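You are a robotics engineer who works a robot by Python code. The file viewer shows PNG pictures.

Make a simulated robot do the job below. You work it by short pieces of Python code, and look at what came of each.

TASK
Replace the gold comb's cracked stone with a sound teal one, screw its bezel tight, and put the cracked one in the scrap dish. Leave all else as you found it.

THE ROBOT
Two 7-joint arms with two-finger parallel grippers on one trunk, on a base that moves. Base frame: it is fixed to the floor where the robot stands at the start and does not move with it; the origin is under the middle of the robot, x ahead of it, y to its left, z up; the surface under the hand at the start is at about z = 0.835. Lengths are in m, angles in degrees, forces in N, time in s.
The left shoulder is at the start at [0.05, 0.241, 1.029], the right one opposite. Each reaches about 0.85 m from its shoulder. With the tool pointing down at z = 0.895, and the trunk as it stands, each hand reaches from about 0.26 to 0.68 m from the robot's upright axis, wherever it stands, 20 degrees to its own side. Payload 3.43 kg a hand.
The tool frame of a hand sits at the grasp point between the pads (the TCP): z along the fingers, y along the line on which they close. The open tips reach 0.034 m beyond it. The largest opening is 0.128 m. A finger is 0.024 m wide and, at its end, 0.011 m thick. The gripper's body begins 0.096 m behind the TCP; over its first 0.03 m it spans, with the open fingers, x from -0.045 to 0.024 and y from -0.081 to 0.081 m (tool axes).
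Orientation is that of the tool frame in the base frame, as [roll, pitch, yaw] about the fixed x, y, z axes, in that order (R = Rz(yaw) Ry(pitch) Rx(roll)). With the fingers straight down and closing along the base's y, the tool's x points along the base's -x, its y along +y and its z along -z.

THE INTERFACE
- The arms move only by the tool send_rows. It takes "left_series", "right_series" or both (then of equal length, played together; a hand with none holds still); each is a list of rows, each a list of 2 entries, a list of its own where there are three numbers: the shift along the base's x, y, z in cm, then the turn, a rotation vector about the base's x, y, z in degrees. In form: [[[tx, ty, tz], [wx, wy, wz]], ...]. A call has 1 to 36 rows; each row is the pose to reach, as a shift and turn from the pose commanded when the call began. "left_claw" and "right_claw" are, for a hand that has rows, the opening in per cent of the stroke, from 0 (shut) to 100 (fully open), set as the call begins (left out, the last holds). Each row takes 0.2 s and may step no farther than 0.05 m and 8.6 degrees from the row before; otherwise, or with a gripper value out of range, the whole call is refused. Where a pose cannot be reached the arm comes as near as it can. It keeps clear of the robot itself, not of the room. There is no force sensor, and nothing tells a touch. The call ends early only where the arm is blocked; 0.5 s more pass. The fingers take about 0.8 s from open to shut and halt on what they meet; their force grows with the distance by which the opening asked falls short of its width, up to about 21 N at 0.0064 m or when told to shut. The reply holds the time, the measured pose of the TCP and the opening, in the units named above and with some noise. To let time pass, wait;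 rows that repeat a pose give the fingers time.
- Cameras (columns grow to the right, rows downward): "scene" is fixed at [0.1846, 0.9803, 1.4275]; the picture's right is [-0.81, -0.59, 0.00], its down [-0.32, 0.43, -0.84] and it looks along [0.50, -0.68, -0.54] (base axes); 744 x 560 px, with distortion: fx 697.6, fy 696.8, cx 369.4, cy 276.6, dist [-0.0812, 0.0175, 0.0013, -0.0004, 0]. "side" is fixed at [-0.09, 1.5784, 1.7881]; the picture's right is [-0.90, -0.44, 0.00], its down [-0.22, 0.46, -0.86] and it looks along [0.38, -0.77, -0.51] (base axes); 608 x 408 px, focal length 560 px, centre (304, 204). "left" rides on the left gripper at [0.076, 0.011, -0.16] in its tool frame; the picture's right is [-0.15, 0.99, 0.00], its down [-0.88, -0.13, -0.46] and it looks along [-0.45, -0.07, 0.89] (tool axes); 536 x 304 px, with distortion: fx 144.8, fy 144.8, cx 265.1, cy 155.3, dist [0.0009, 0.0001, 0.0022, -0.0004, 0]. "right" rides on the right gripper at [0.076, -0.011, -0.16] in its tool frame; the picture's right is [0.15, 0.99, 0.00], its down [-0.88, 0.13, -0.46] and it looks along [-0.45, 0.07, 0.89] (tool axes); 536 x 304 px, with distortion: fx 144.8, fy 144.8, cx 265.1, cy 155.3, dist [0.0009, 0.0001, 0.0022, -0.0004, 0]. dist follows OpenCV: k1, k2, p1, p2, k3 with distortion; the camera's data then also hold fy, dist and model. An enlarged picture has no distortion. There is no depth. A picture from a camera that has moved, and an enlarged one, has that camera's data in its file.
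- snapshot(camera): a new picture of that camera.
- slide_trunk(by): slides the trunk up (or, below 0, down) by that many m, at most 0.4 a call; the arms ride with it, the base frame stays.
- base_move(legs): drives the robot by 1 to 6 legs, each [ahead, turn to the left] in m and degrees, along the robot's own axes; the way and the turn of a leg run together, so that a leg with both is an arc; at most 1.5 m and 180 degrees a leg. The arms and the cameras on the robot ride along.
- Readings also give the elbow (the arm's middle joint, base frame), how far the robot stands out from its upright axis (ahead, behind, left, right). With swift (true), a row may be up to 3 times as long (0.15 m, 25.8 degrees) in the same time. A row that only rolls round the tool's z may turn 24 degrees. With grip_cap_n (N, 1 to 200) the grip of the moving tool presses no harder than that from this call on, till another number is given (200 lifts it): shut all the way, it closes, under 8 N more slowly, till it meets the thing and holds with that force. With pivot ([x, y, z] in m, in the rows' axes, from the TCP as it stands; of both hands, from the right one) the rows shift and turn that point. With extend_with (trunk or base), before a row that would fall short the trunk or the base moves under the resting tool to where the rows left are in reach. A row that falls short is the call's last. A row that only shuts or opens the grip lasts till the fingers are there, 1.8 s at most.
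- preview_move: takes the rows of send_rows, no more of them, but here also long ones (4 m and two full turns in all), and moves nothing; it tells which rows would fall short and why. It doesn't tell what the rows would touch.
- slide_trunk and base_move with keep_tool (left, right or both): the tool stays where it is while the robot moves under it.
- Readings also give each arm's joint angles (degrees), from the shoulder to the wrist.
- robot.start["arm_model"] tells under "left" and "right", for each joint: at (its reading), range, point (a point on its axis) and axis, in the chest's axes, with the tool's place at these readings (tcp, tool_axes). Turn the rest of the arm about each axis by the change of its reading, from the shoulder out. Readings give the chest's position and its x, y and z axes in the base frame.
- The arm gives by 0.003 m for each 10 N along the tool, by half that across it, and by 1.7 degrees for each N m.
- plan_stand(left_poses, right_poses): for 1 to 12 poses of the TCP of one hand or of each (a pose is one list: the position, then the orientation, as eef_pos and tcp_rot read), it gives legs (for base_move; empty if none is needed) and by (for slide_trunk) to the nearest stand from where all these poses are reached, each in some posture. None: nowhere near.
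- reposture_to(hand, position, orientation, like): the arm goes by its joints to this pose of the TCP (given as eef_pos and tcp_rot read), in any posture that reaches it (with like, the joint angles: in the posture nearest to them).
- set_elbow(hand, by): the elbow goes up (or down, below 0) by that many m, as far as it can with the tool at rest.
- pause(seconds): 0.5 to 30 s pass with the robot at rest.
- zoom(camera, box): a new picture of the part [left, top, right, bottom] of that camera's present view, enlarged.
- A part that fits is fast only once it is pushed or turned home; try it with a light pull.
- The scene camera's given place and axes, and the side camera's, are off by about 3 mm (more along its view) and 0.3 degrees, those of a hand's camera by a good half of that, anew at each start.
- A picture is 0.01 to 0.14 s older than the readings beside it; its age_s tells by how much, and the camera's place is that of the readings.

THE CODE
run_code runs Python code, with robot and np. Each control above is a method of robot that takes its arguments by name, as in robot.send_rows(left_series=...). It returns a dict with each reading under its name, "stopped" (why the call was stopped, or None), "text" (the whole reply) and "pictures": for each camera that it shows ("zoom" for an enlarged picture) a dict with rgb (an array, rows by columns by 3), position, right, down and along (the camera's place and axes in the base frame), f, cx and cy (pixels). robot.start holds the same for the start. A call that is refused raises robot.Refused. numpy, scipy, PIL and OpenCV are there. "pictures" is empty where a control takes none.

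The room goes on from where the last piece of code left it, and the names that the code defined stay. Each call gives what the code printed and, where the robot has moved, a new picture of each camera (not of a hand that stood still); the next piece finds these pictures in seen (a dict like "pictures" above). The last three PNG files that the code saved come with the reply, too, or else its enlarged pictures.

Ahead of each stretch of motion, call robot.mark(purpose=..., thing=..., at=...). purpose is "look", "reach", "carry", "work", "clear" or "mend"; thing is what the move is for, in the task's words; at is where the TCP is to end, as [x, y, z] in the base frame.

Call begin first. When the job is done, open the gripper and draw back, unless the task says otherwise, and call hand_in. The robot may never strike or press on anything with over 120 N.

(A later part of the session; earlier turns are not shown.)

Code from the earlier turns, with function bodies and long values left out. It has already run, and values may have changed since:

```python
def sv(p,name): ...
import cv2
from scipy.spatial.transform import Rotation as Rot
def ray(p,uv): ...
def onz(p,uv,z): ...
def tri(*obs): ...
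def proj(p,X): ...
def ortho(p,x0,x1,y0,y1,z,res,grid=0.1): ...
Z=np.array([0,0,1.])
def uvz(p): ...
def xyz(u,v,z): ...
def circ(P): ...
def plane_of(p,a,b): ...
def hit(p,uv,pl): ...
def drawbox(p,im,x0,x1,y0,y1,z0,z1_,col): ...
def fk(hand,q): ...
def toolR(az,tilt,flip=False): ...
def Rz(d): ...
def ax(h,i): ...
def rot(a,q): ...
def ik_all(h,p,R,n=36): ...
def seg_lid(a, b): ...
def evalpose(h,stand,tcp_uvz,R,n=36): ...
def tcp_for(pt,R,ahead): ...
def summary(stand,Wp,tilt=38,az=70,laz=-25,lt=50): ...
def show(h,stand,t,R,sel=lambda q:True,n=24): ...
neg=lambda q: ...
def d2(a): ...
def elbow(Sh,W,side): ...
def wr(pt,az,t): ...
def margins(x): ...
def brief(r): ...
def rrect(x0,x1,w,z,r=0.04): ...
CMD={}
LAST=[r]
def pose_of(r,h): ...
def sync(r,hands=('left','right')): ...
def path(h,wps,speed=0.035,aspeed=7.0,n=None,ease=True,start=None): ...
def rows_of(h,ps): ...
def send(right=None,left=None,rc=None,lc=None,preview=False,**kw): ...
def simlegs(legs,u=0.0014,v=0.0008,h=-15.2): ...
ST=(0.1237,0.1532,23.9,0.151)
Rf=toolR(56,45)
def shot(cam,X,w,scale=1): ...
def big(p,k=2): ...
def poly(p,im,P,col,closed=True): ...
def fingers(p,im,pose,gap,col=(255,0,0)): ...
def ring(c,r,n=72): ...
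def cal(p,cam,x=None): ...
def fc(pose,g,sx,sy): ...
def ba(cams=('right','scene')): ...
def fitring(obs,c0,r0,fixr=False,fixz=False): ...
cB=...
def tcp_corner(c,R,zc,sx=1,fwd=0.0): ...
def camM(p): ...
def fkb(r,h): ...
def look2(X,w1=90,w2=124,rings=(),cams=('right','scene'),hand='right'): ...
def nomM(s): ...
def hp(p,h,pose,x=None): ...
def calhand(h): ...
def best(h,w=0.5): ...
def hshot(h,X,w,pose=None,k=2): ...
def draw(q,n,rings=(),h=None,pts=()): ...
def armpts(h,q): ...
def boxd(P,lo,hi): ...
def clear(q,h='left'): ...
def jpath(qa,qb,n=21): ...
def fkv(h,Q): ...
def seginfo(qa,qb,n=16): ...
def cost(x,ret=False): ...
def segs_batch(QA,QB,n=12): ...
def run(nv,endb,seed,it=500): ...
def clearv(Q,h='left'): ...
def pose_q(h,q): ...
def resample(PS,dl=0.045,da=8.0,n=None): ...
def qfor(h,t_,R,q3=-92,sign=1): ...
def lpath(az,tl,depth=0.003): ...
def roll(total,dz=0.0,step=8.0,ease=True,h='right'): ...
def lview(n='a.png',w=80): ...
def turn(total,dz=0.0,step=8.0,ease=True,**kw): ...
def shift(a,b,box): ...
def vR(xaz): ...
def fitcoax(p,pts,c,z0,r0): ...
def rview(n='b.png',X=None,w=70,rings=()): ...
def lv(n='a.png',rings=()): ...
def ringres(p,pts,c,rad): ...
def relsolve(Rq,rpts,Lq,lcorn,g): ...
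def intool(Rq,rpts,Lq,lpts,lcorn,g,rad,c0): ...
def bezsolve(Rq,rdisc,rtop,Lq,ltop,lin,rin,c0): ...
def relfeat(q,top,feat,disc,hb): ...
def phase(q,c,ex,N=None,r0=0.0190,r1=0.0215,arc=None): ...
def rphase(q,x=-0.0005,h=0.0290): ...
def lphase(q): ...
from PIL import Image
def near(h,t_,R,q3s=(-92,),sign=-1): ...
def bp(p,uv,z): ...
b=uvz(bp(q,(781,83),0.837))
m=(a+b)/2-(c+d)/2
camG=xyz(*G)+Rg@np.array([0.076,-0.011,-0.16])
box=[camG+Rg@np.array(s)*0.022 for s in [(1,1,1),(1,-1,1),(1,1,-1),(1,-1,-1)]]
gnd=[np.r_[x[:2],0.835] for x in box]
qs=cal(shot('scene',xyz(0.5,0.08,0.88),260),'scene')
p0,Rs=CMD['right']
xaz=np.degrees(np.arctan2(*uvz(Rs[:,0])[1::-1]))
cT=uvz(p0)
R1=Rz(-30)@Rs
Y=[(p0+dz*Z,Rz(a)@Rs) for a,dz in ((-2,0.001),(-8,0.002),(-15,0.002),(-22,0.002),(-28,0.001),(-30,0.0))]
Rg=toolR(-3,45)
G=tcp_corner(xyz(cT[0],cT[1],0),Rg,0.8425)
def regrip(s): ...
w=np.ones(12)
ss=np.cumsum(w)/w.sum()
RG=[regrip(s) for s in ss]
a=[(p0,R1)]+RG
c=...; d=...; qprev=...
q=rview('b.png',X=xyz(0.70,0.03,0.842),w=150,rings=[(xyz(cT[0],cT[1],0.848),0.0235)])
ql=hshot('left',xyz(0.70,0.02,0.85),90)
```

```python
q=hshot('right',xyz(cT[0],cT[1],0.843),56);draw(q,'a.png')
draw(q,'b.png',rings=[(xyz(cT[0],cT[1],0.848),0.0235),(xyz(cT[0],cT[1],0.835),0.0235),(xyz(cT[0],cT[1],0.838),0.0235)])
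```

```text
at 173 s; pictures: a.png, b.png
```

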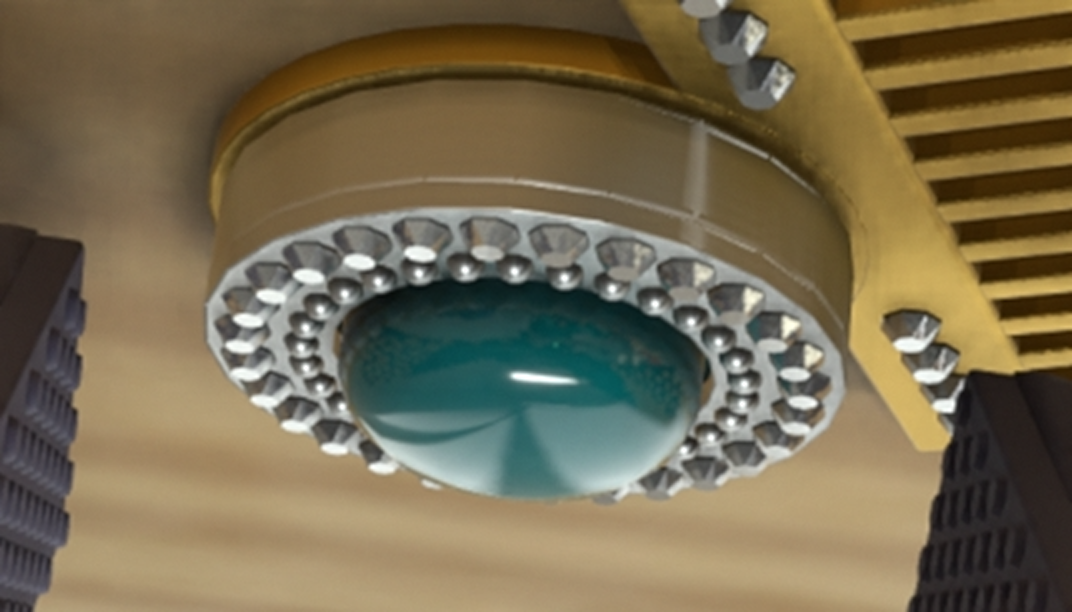

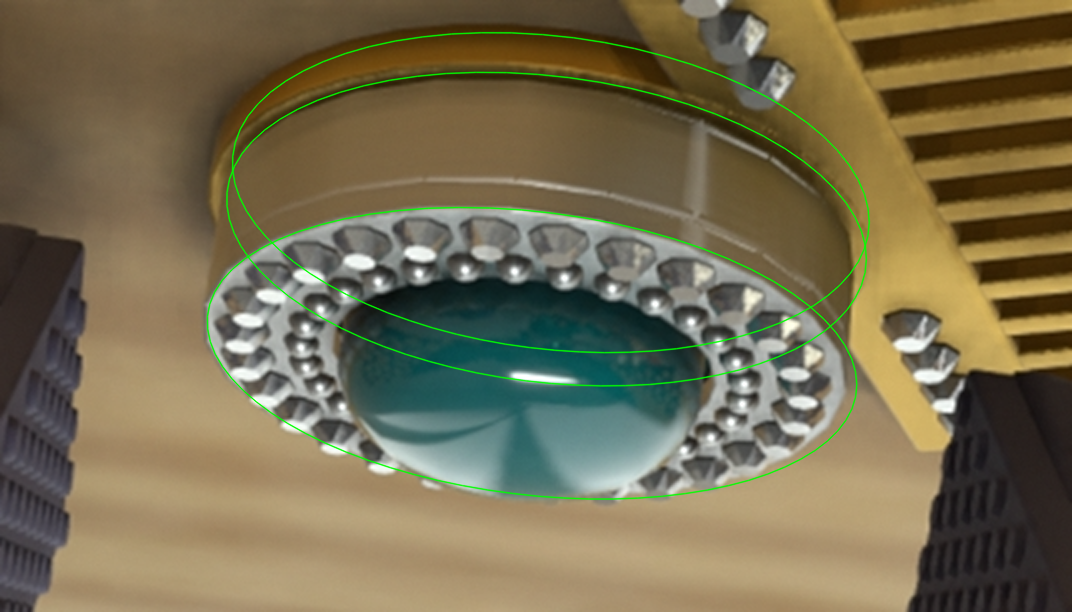

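```python
G2=G+np.array([0,0,-0.0012])
Pm=tcp_corner(xyz(0.823,0.431,0),Rf,0.8425-0.0012+0.0035);print(Pm)
robot.mark(purpose='reach',thing='gold comb',at=xyz(*G2).tolist())
send(right=[(xyz(*G2),Rg)],rc=0)
if LAST[0]['right_finger_gap']>0.052: send(right=[CMD['right']]*2)
wc=[(G2+np.array([0,0,0.02]),Rg,0.012),((0.705,0.05,0.927),toolR(4,45)),((0.765,0.21,0.94),toolR(35,45)),((0.80,0.36,0.932),Rf),(Pm+np.array([-0.002,-0.005,0.028]),Rf,0.03),(Pm+np.array([0,0,0.008]),Rf,0.012)]
PC=path('right',wc,speed=0.038)
send(right=PC,preview=True)
qprev=np.array(LAST[0]['right_joint angles'],float)
for p,R in PC:
    c=evalpose('right',ST,uvz(p),R,72);qq,E,W,d=min(c,key=lambda x:np.abs(x[0]-qprev).max());qprev=qq
    print(uvz(p).round(3),qq.round(0),E.round(2),W.round(2),'%.3f'%d)
q=rview('b.png',X=xyz(0.70,0.03,0.842),w=150,rings=[(xyz(cT[0],cT[1],0.848),0.0235)])
```

```text
[0.8143 0.4181 0.8773]
t 174.2 stopped None
  left tcp [0.4415 0.22   1.0701] [-179.7, -38.0, -39.8] gap 0.0942 E [0.291 0.598 1.116] [75.8, 21.7, -60.5, 128.5, -101.1, 82.1, 22.5]
  right tcp [0.6915 0.0136 0.8743] [-180.0, 45.1, -167.4] gap 0.046 E [ 0.488 -0.26   1.142] [74.7, 69.6, -104.1, 128.0, 20.9, -76.7, 102.9]
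  base [0.1237 0.1532] 23.9 chest [0.077, 0.1784, 1.1806] out [0.509, 0.28, 0.406, 0.589]
  err right [-0.3  0.8  0.5] mm [-0.01 -0.1   0.1 ] deg
PREVIEW 18 every row is in reach
[0.692 0.013 0.876] [  76.   70. -105.  129.   21.  -77.  103.] [ 0.49 -0.26  1.14] [0.53 0.02 1.04] 0.220
[0.692 0.013 0.884] [  78.   71. -105.  130.   23.  -78.  102.] [ 0.49 -0.26  1.15] [0.53 0.02 1.05] 0.220
[0.693 0.016 0.901] [  82.   71. -106.  131.   26.  -78.  101.] [ 0.49 -0.26  1.16] [0.53 0.02 1.07] 0.218
[0.704 0.047 0.926] [  87.   69. -105.  130.   31.  -76.   95.] [ 0.5  -0.25  1.17] [0.54 0.04 1.09] 0.202
[0.716 0.077 0.932] [  87.   66. -104.  126.   33.  -72.   89.] [ 0.51 -0.24  1.17] [0.55 0.05 1.1 ] 0.187
[0.729 0.11  0.935] [  87.   63. -102.  122.   35.  -66.   83.] [ 0.52 -0.23  1.17] [0.57 0.06 1.1 ] 0.171
[0.743 0.145 0.938] [  87.   59. -101.  117.   38.  -61.   76.] [ 0.53 -0.21  1.17] [0.59 0.08 1.11] 0.156
[0.756 0.18  0.94 ] [ 86.  55. -99. 111.  42. -55.  68.] [ 0.54 -0.19  1.16] [0.61 0.1  1.11] 0.142
[0.766 0.215 0.94 ] [  92.   50. -105.  104.   47.  -48.   63.] [ 0.55 -0.16  1.18] [0.63 0.12 1.11] 0.129
[0.776 0.251 0.939] [  95.   44. -110.   97.   53.  -40.   57.] [ 0.56 -0.13  1.19] [0.65 0.14 1.11] 0.121
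[0.784 0.288 0.938] [  97.   37. -114.   89.   63.  -33.   47.] [ 0.57 -0.1   1.2 ] [0.67 0.16 1.1 ] 0.119
[0.792 0.324 0.936] [  98.   31. -117.   80.   76.  -27.   34.] [ 0.58 -0.07  1.21] [0.69 0.19 1.1 ] 0.123
[0.799 0.356 0.932] [  95.   25. -114.   72.   84.  -27.   24.] [ 0.58 -0.04  1.2 ] [0.71 0.22 1.1 ] 0.122
[0.806 0.387 0.924] [  94.   18. -117.   63.   92.  -25.   19.] [0.57 0.   1.19] [0.71 0.25 1.09] 0.111
[0.812 0.411 0.909] [  92.   12. -120.   54.  101.  -24.   12.] [0.57 0.03 1.18] [0.72 0.27 1.08] 0.099
[0.813 0.416 0.897] [  90.   10. -119.   50.  102.  -23.   10.] [0.56 0.04 1.17] [0.72 0.28 1.06] 0.095
[0.814 0.418 0.889] [  89.    9. -119.   49.  103.  -23.    9.] [0.56 0.05 1.16] [0.72 0.28 1.06] 0.093
[0.814 0.418 0.885] [  88.    9. -119.   48.  103.  -23.    8.] [0.56 0.05 1.16] [0.72 0.28 1.05] 0.092
at 174 s; pictures: scene, right, side, b.png
```

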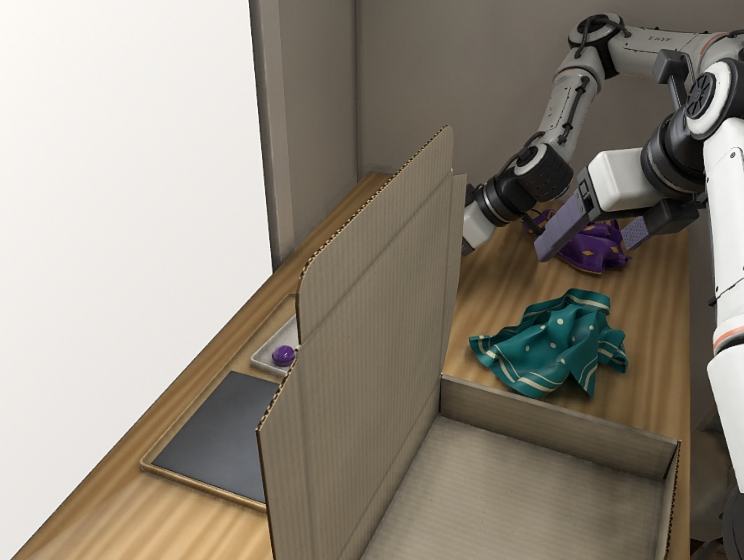

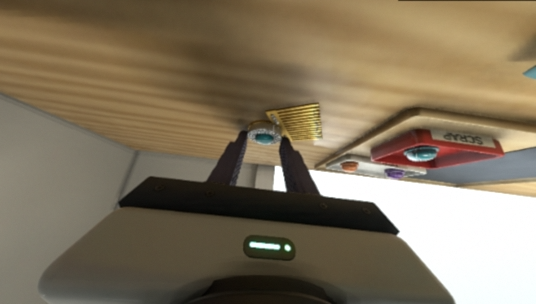

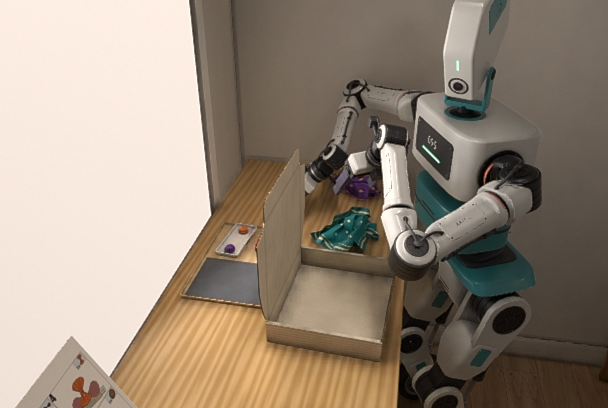

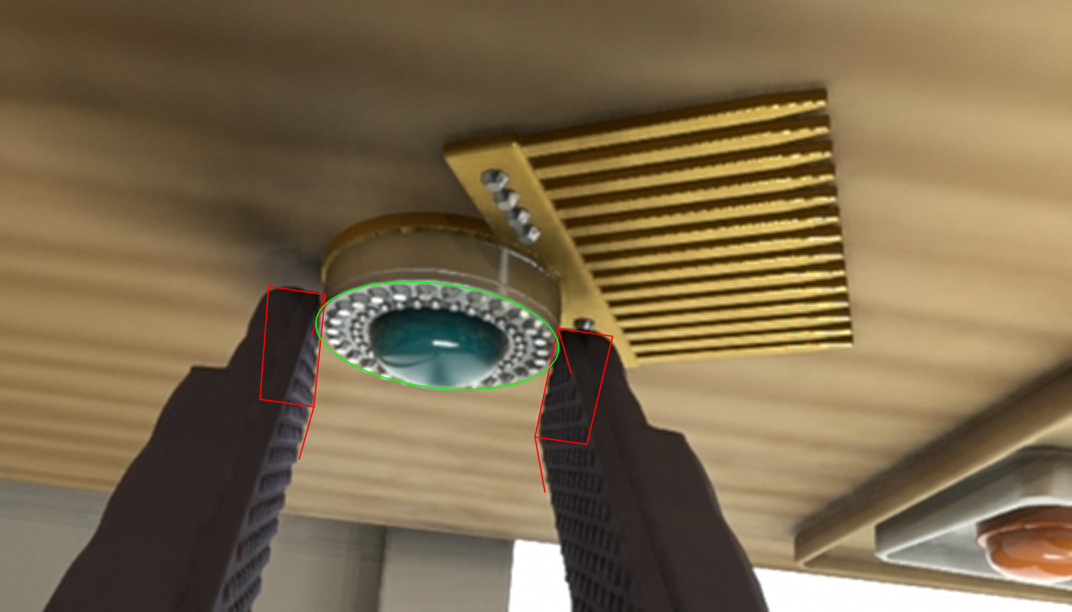

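```python
robot.mark(purpose='carry',thing='gold comb',at=xyz(*Pm).tolist())
send(right=PC)
cH=xyz(0.823,0.431,0.848+0.0035+0.008)
q=rview('b.png',X=xyz(0.81,0.43,0.85),w=150,rings=[(cH,0.0235)])
qs=cal(shot('scene',xyz(0.81,0.42,0.86),150),'scene');qs['other']=True;draw(qs,'a.png',rings=[(cH,0.0235)],h='right')
```

```text
t 178.1 stopped None
  left tcp [0.4417 0.2202 1.0698] [-179.7, -38.0, -39.8] gap 0.0942 E [0.294 0.599 1.119] [76.3, 21.5, -60.1, 128.3, -100.5, 82.4, 22.6]
  right tcp [0.8151 0.4188 0.8858] [-179.9, 44.6, -108.7] gap 0.046 E [0.559 0.038 1.121] [80.3, 10.9, -97.5, 46.4, 83.7, -32.1, 7.8]
  base [0.1237 0.1532] 23.9 chest [0.0774, 0.1785, 1.1768] out [0.787, 0.28, 0.405, 0.347]
  err right [0.8 0.7 0.5] mm [-0.37  0.17 -0.27] deg
at 178 s; pictures: scene, right, side, b.png, a.png
```

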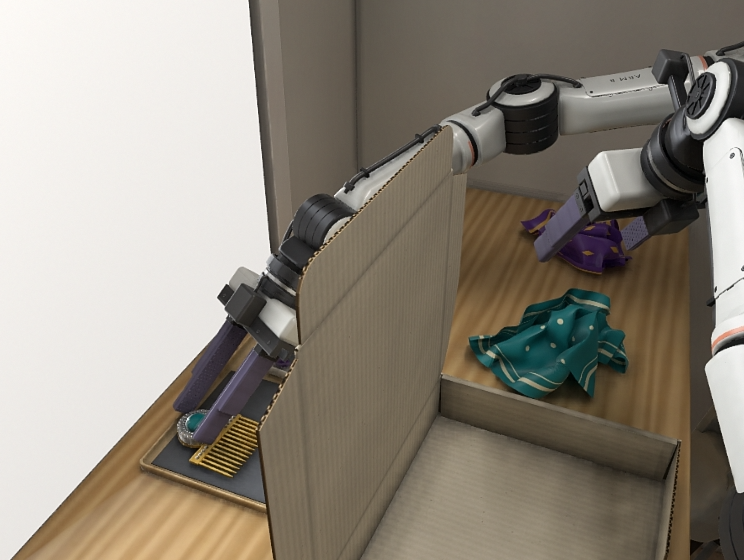

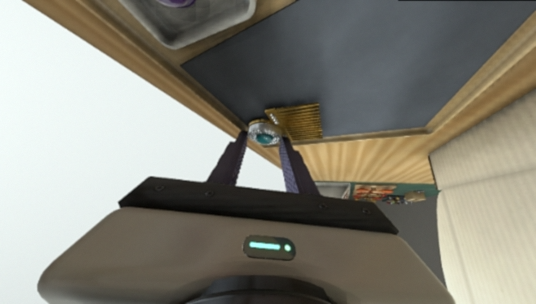

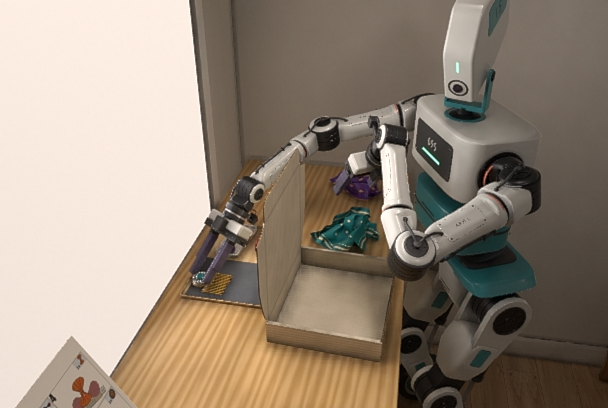

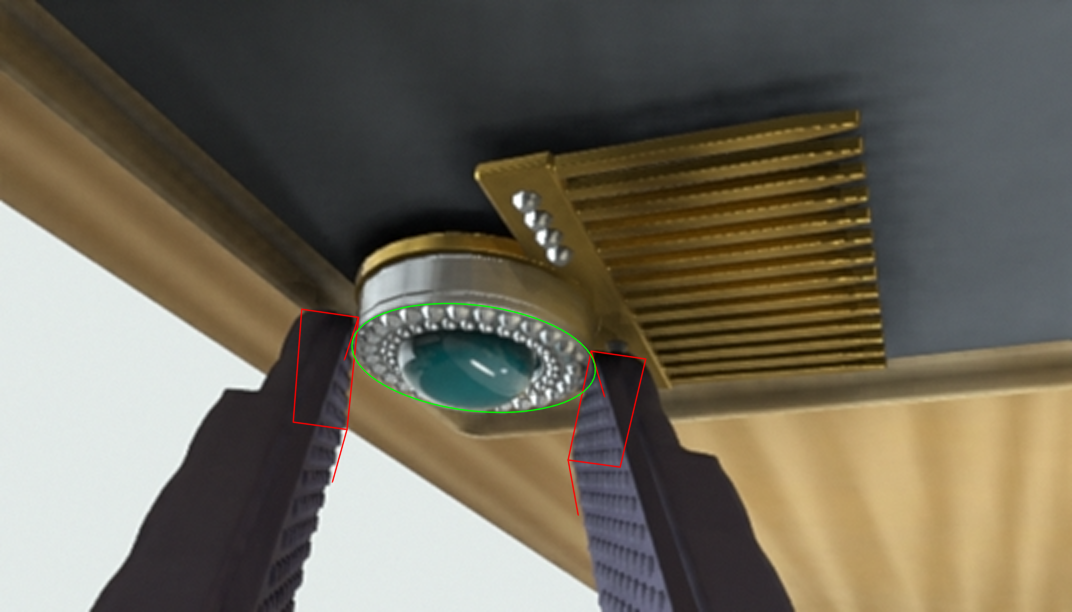

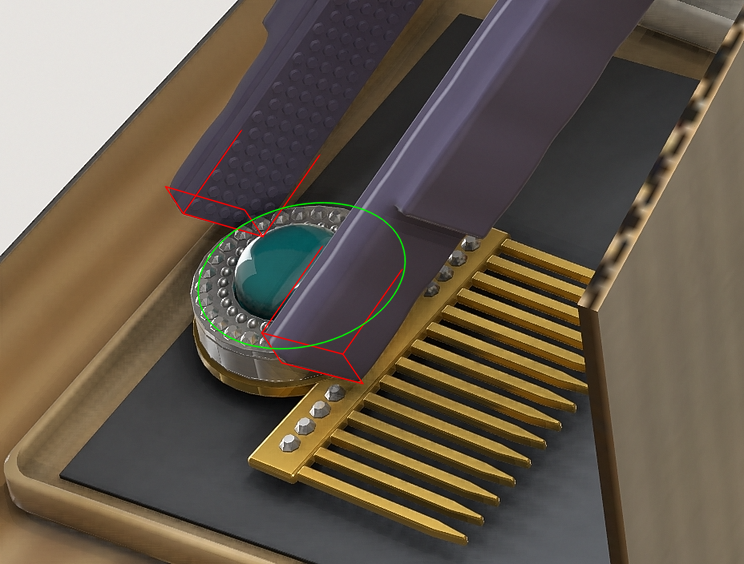

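```python
Pd=Pm+np.array([-0.001,0,-0.0006])
s0=uvz(CMD['right'][0])
send(right=[(xyz(*(s0+(Pd-s0)*f)),Rf) for f in (0.45,0.8,1.0)])
q=rview('b.png',X=xyz(0.81,0.43,0.845),w=150,rings=[(xyz(0.822,0.431,0.851),0.0235)])
print(uvz(LAST[0]['right_eef_pos']))
if uvz(LAST[0]['right_eef_pos'])[2]<0.8785:
    robot.mark(purpose='clear',thing='gold comb',at=xyz(0.70,0.06,1.02).tolist())
    send(right=[CMD['right']],rc=45)
q=rview('c.png',X=xyz(0.81,0.43,0.845),w=150,rings=[(xyz(0.822,0.431,0.851),0.0235)])
qs=cal(shot('scene',xyz(0.81,0.42,0.86),150),'scene');draw(qs,'a.png')
```

```text
t 178.9 stopped None
  left tcp [0.4414 0.2201 1.0702] [-179.7, -38.0, -39.9] gap 0.0942 E [0.294 0.599 1.119] [76.3, 21.5, -60.0, 128.3, -100.5, 82.4, 22.6]
  right tcp [0.8144 0.4183 0.8801] [-179.9, 45.1, -108.6] gap 0.046 E [0.56  0.039 1.119] [79.5, 10.9, -97.4, 46.3, 83.2, -31.3, 7.9]
  base [0.1237 0.1532] 23.9 chest [0.0771, 0.1783, 1.1769] out [0.786, 0.28, 0.405, 0.347]
  err right [1.1 0.2 3.4] mm [ 0.04 -0.11 -0.17] deg
[0.8144 0.4183 0.8801]
at 179 s; pictures: scene, right, side, b.png, c.png, a.png
```

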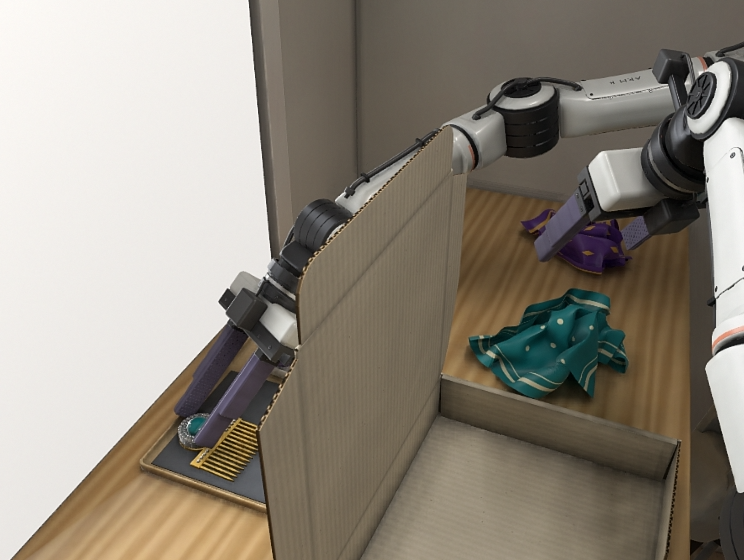

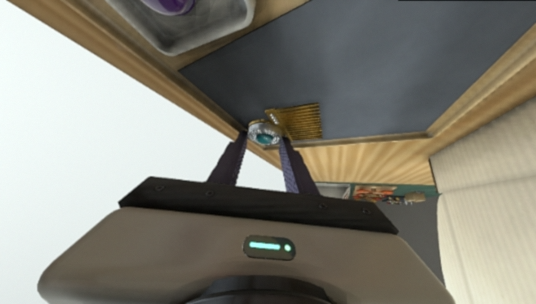

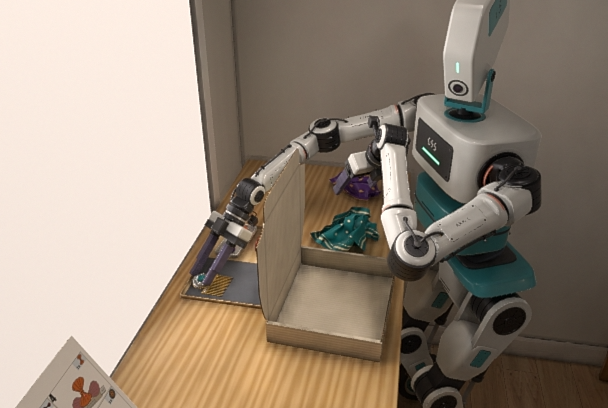

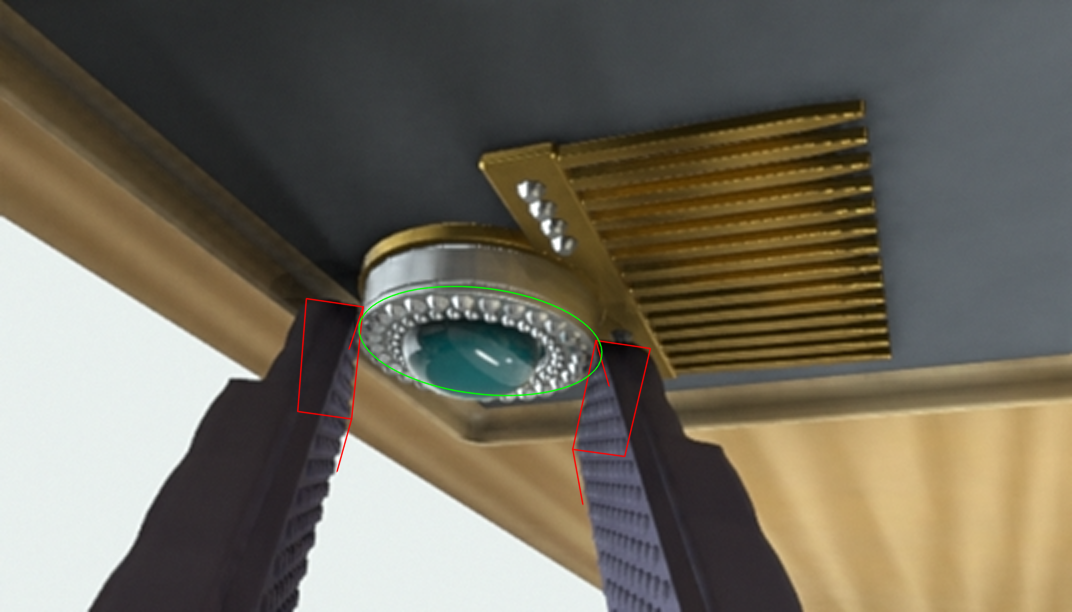

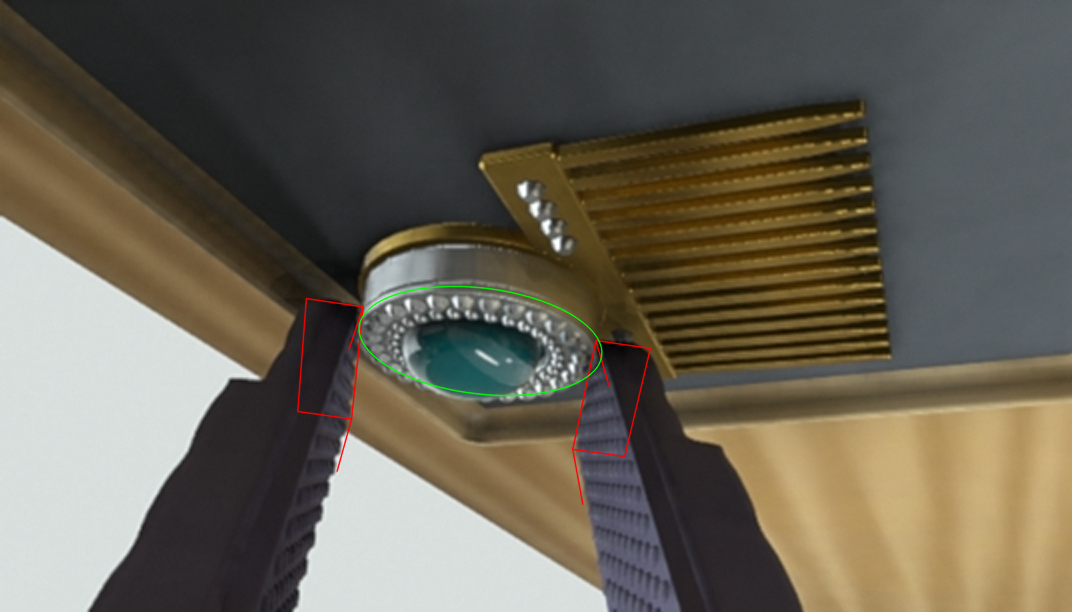

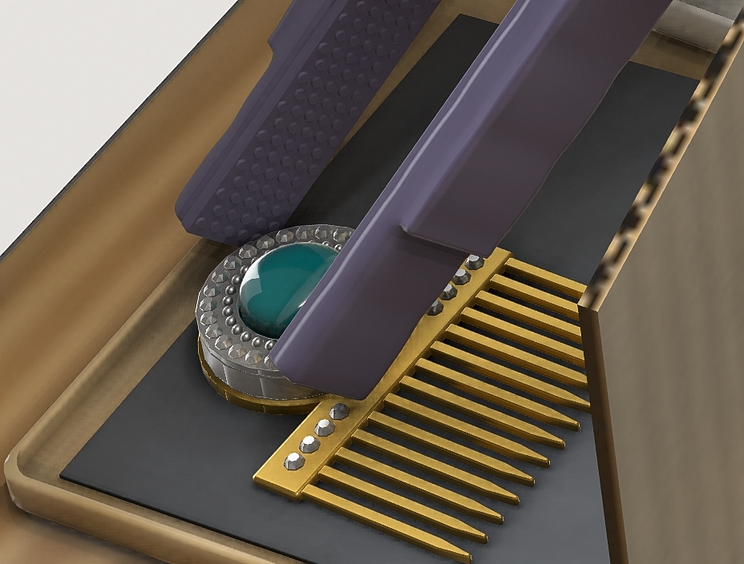

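```python
Pe=np.array([0.77,0.22,1.0]);Re=toolR(42,45)
robot.mark(purpose='clear',thing='gold comb',at=xyz(*Pe).tolist())
Po=Pd+np.array([0,0,0.003])
wr_=[(Po+np.array([-0.002,-0.004,0.022]),Rf,0.015),((0.80,0.36,0.945),Rf),(Pe,Re)]
PR=path('right',wr_,speed=0.04,start=(xyz(*Po),Rf))
t=send(right=[(xyz(*Po),Rf)]+PR,preview=True)
send(right=[(xyz(*Po),Rf)],rc=46)
if LAST[0]['right_finger_gap']>0.054 and 'every row is in reach' in t: send(right=PR)
qs=cal(shot('scene',xyz(0.81,0.42,0.85),150),'scene');draw(qs,'a.png',rings=[(cB,0.0235)])
q=hshot('right',xyz(0.76,0.32,0.845),260);draw(q,'b.png')
```

```text
PREVIEW 11 every row is in reach
t 179.6 stopped None
  left tcp [0.4415 0.22   1.07  ] [-179.7, -38.0, -39.8] gap 0.0942 E [0.294 0.599 1.119] [76.3, 21.5, -60.0, 128.3, -100.4, 82.5, 22.6]
  right tcp [0.8142 0.4181 0.8799] [-179.9, 45.1, -108.6] gap 0.059 E [0.557 0.037 1.119] [79.5, 11.1, -97.5, 46.5, 83.0, -31.2, 8.1]
  base [0.1237 0.1532] 23.9 chest [0.0773, 0.1784, 1.1768] out [0.79, 0.28, 0.405, 0.347]
  err right [0.9 0.  0.2] mm [ 0.04 -0.11 -0.17] deg
t 182.1 stopped None
  left tcp [0.4402 0.2209 1.0707] [-179.7, -38.1, -40.0] gap 0.0942 E [0.294 0.599 1.119] [76.5, 21.4, -59.8, 128.2, -100.2, 82.5, 22.6]
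  right tcp [0.7701 0.2191 1.0001] [179.7, 45.1, -122.5] gap 0.059 E [ 0.55  -0.173  1.204] [98.4, 51.3, -102.6, 102.9, 62.6, -47.2, 46.7]
  base [0.1237 0.1532] 23.9 chest [0.0784, 0.1784, 1.1767] out [0.663, 0.28, 0.405, 0.538]
  err right [ 0.1 -0.9  0.1] mm [0.22 0.07 0.21] deg
at 182 s; pictures: scene, right, side, a.png, b.png
```

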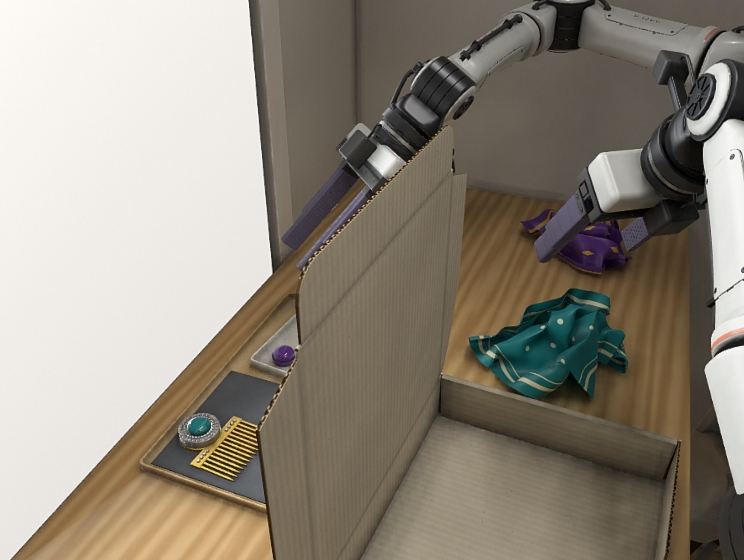

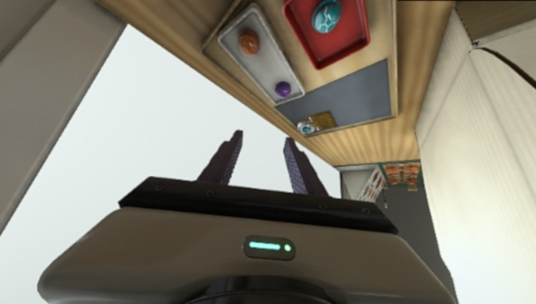

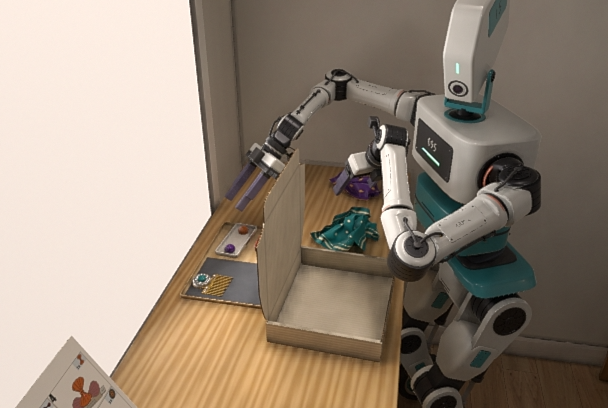

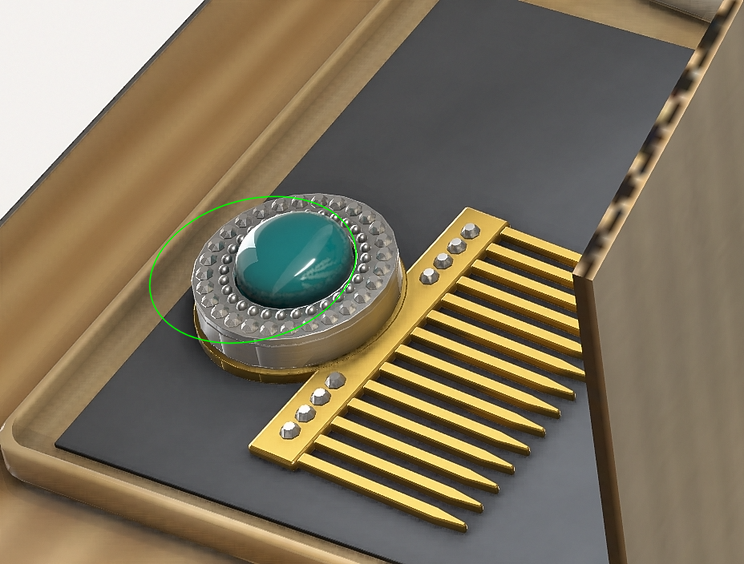

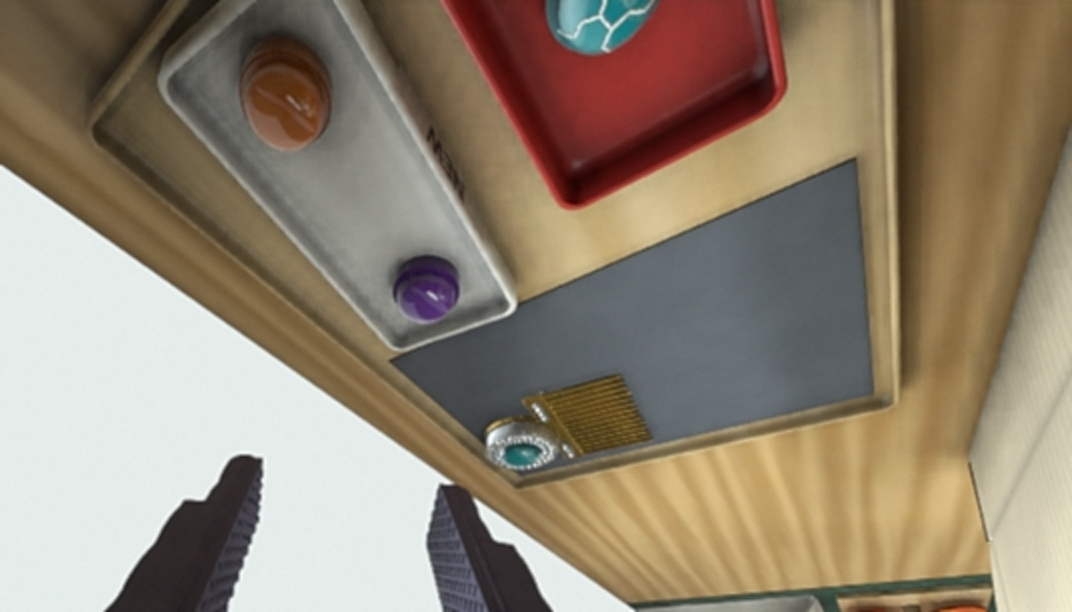

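```python
for c,n in (('scene','a.png'),('side','b.png')):
    a=robot.start['pictures'][c]['rgb'];b=robot.snapshot(camera=c)['pictures'][c]['rgb']
    if c=='scene': a=a[100:560,120:744];b=b[100:560,120:744]
    else: a=cv2.resize(a[130:370,150:430],None,fx=2.5,fy=2.5,interpolation=cv2.INTER_CUBIC);b=cv2.resize(b[130:370,150:430],None,fx=2.5,fy=2.5,interpolation=cv2.INTER_CUBIC)
    Image.fromarray(np.hstack([a,b])).save(n)
a=robot.start['pictures']['scene']['rgb'];b=robot.snapshot(camera='scene')['pictures']['scene']['rgb']
f=lambda x:cv2.resize(x[380:510,130:280],None,fx=5,fy=5,interpolation=cv2.INTER_CUBIC)
Image.fromarray(np.hstack([f(a),f(b)])).save('c.png')
```

```text
at 182 s; pictures: a.png, b.png, c.png
```

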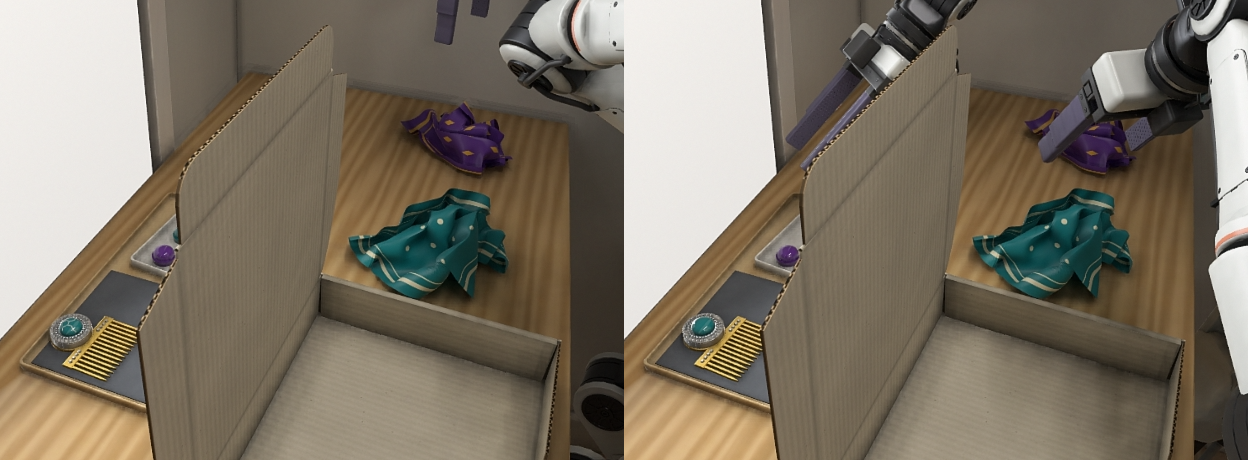

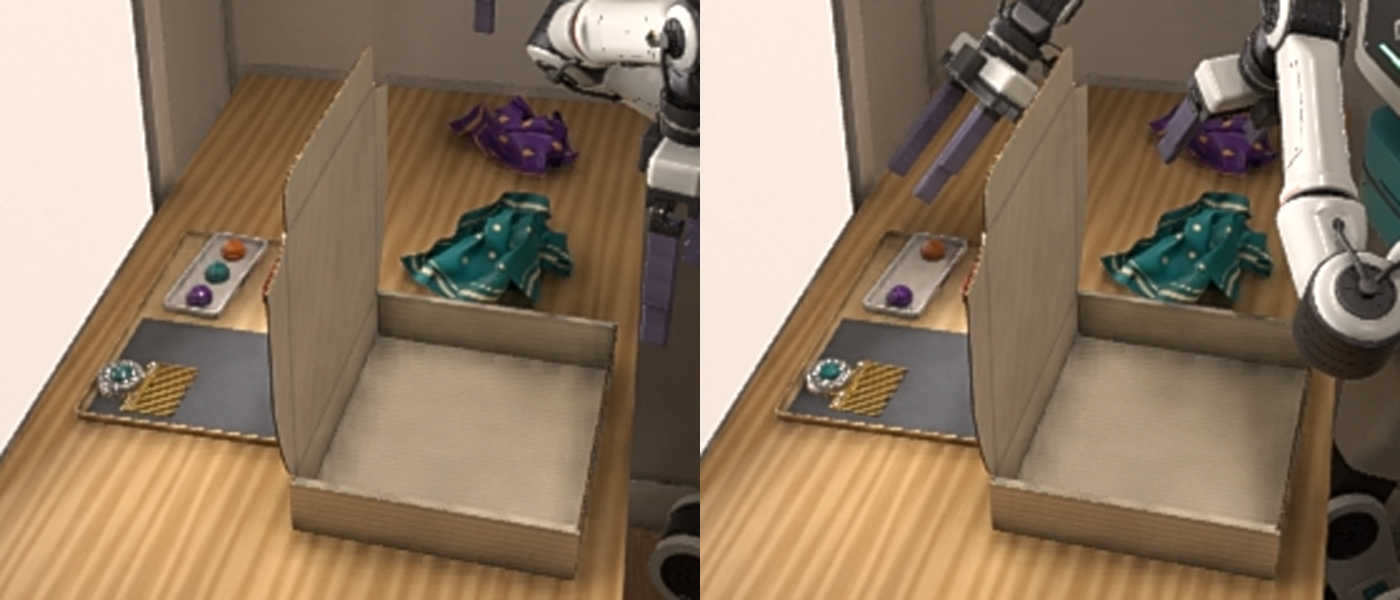

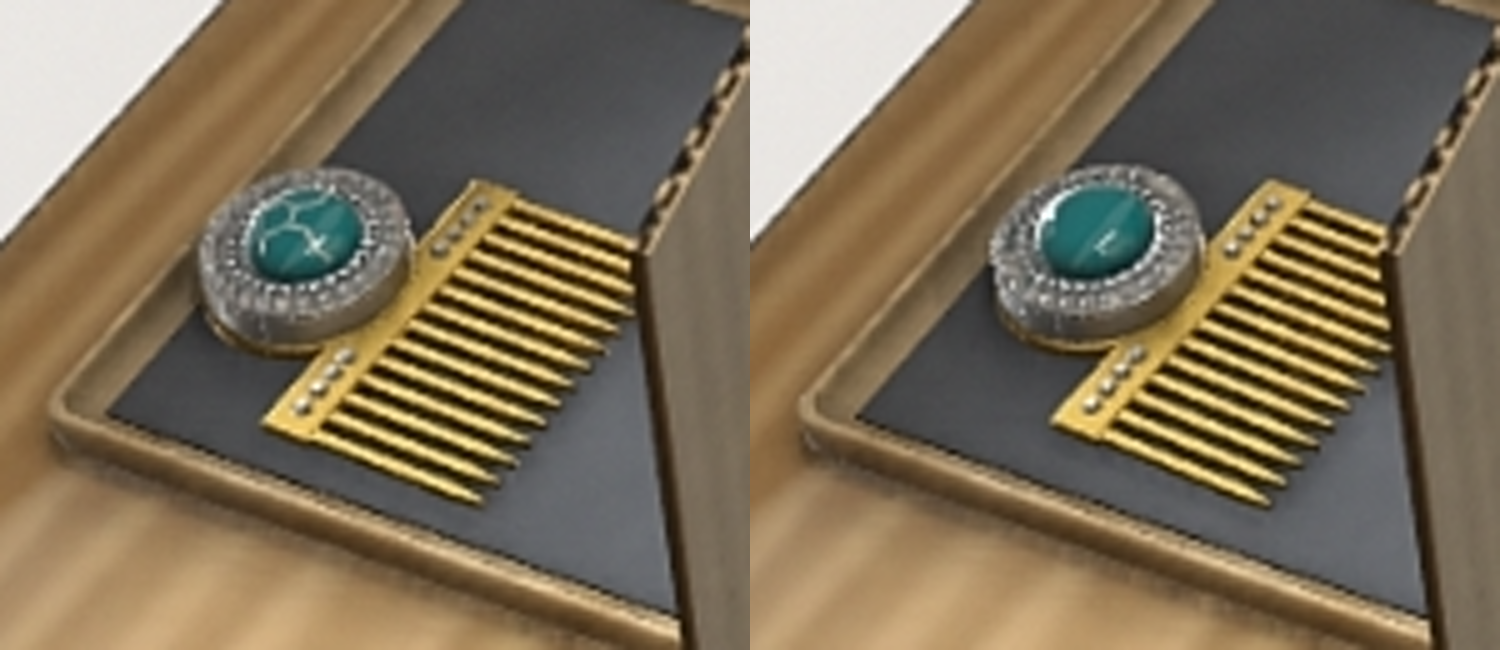

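Request:
hand_in()

```text
Handed in.
```

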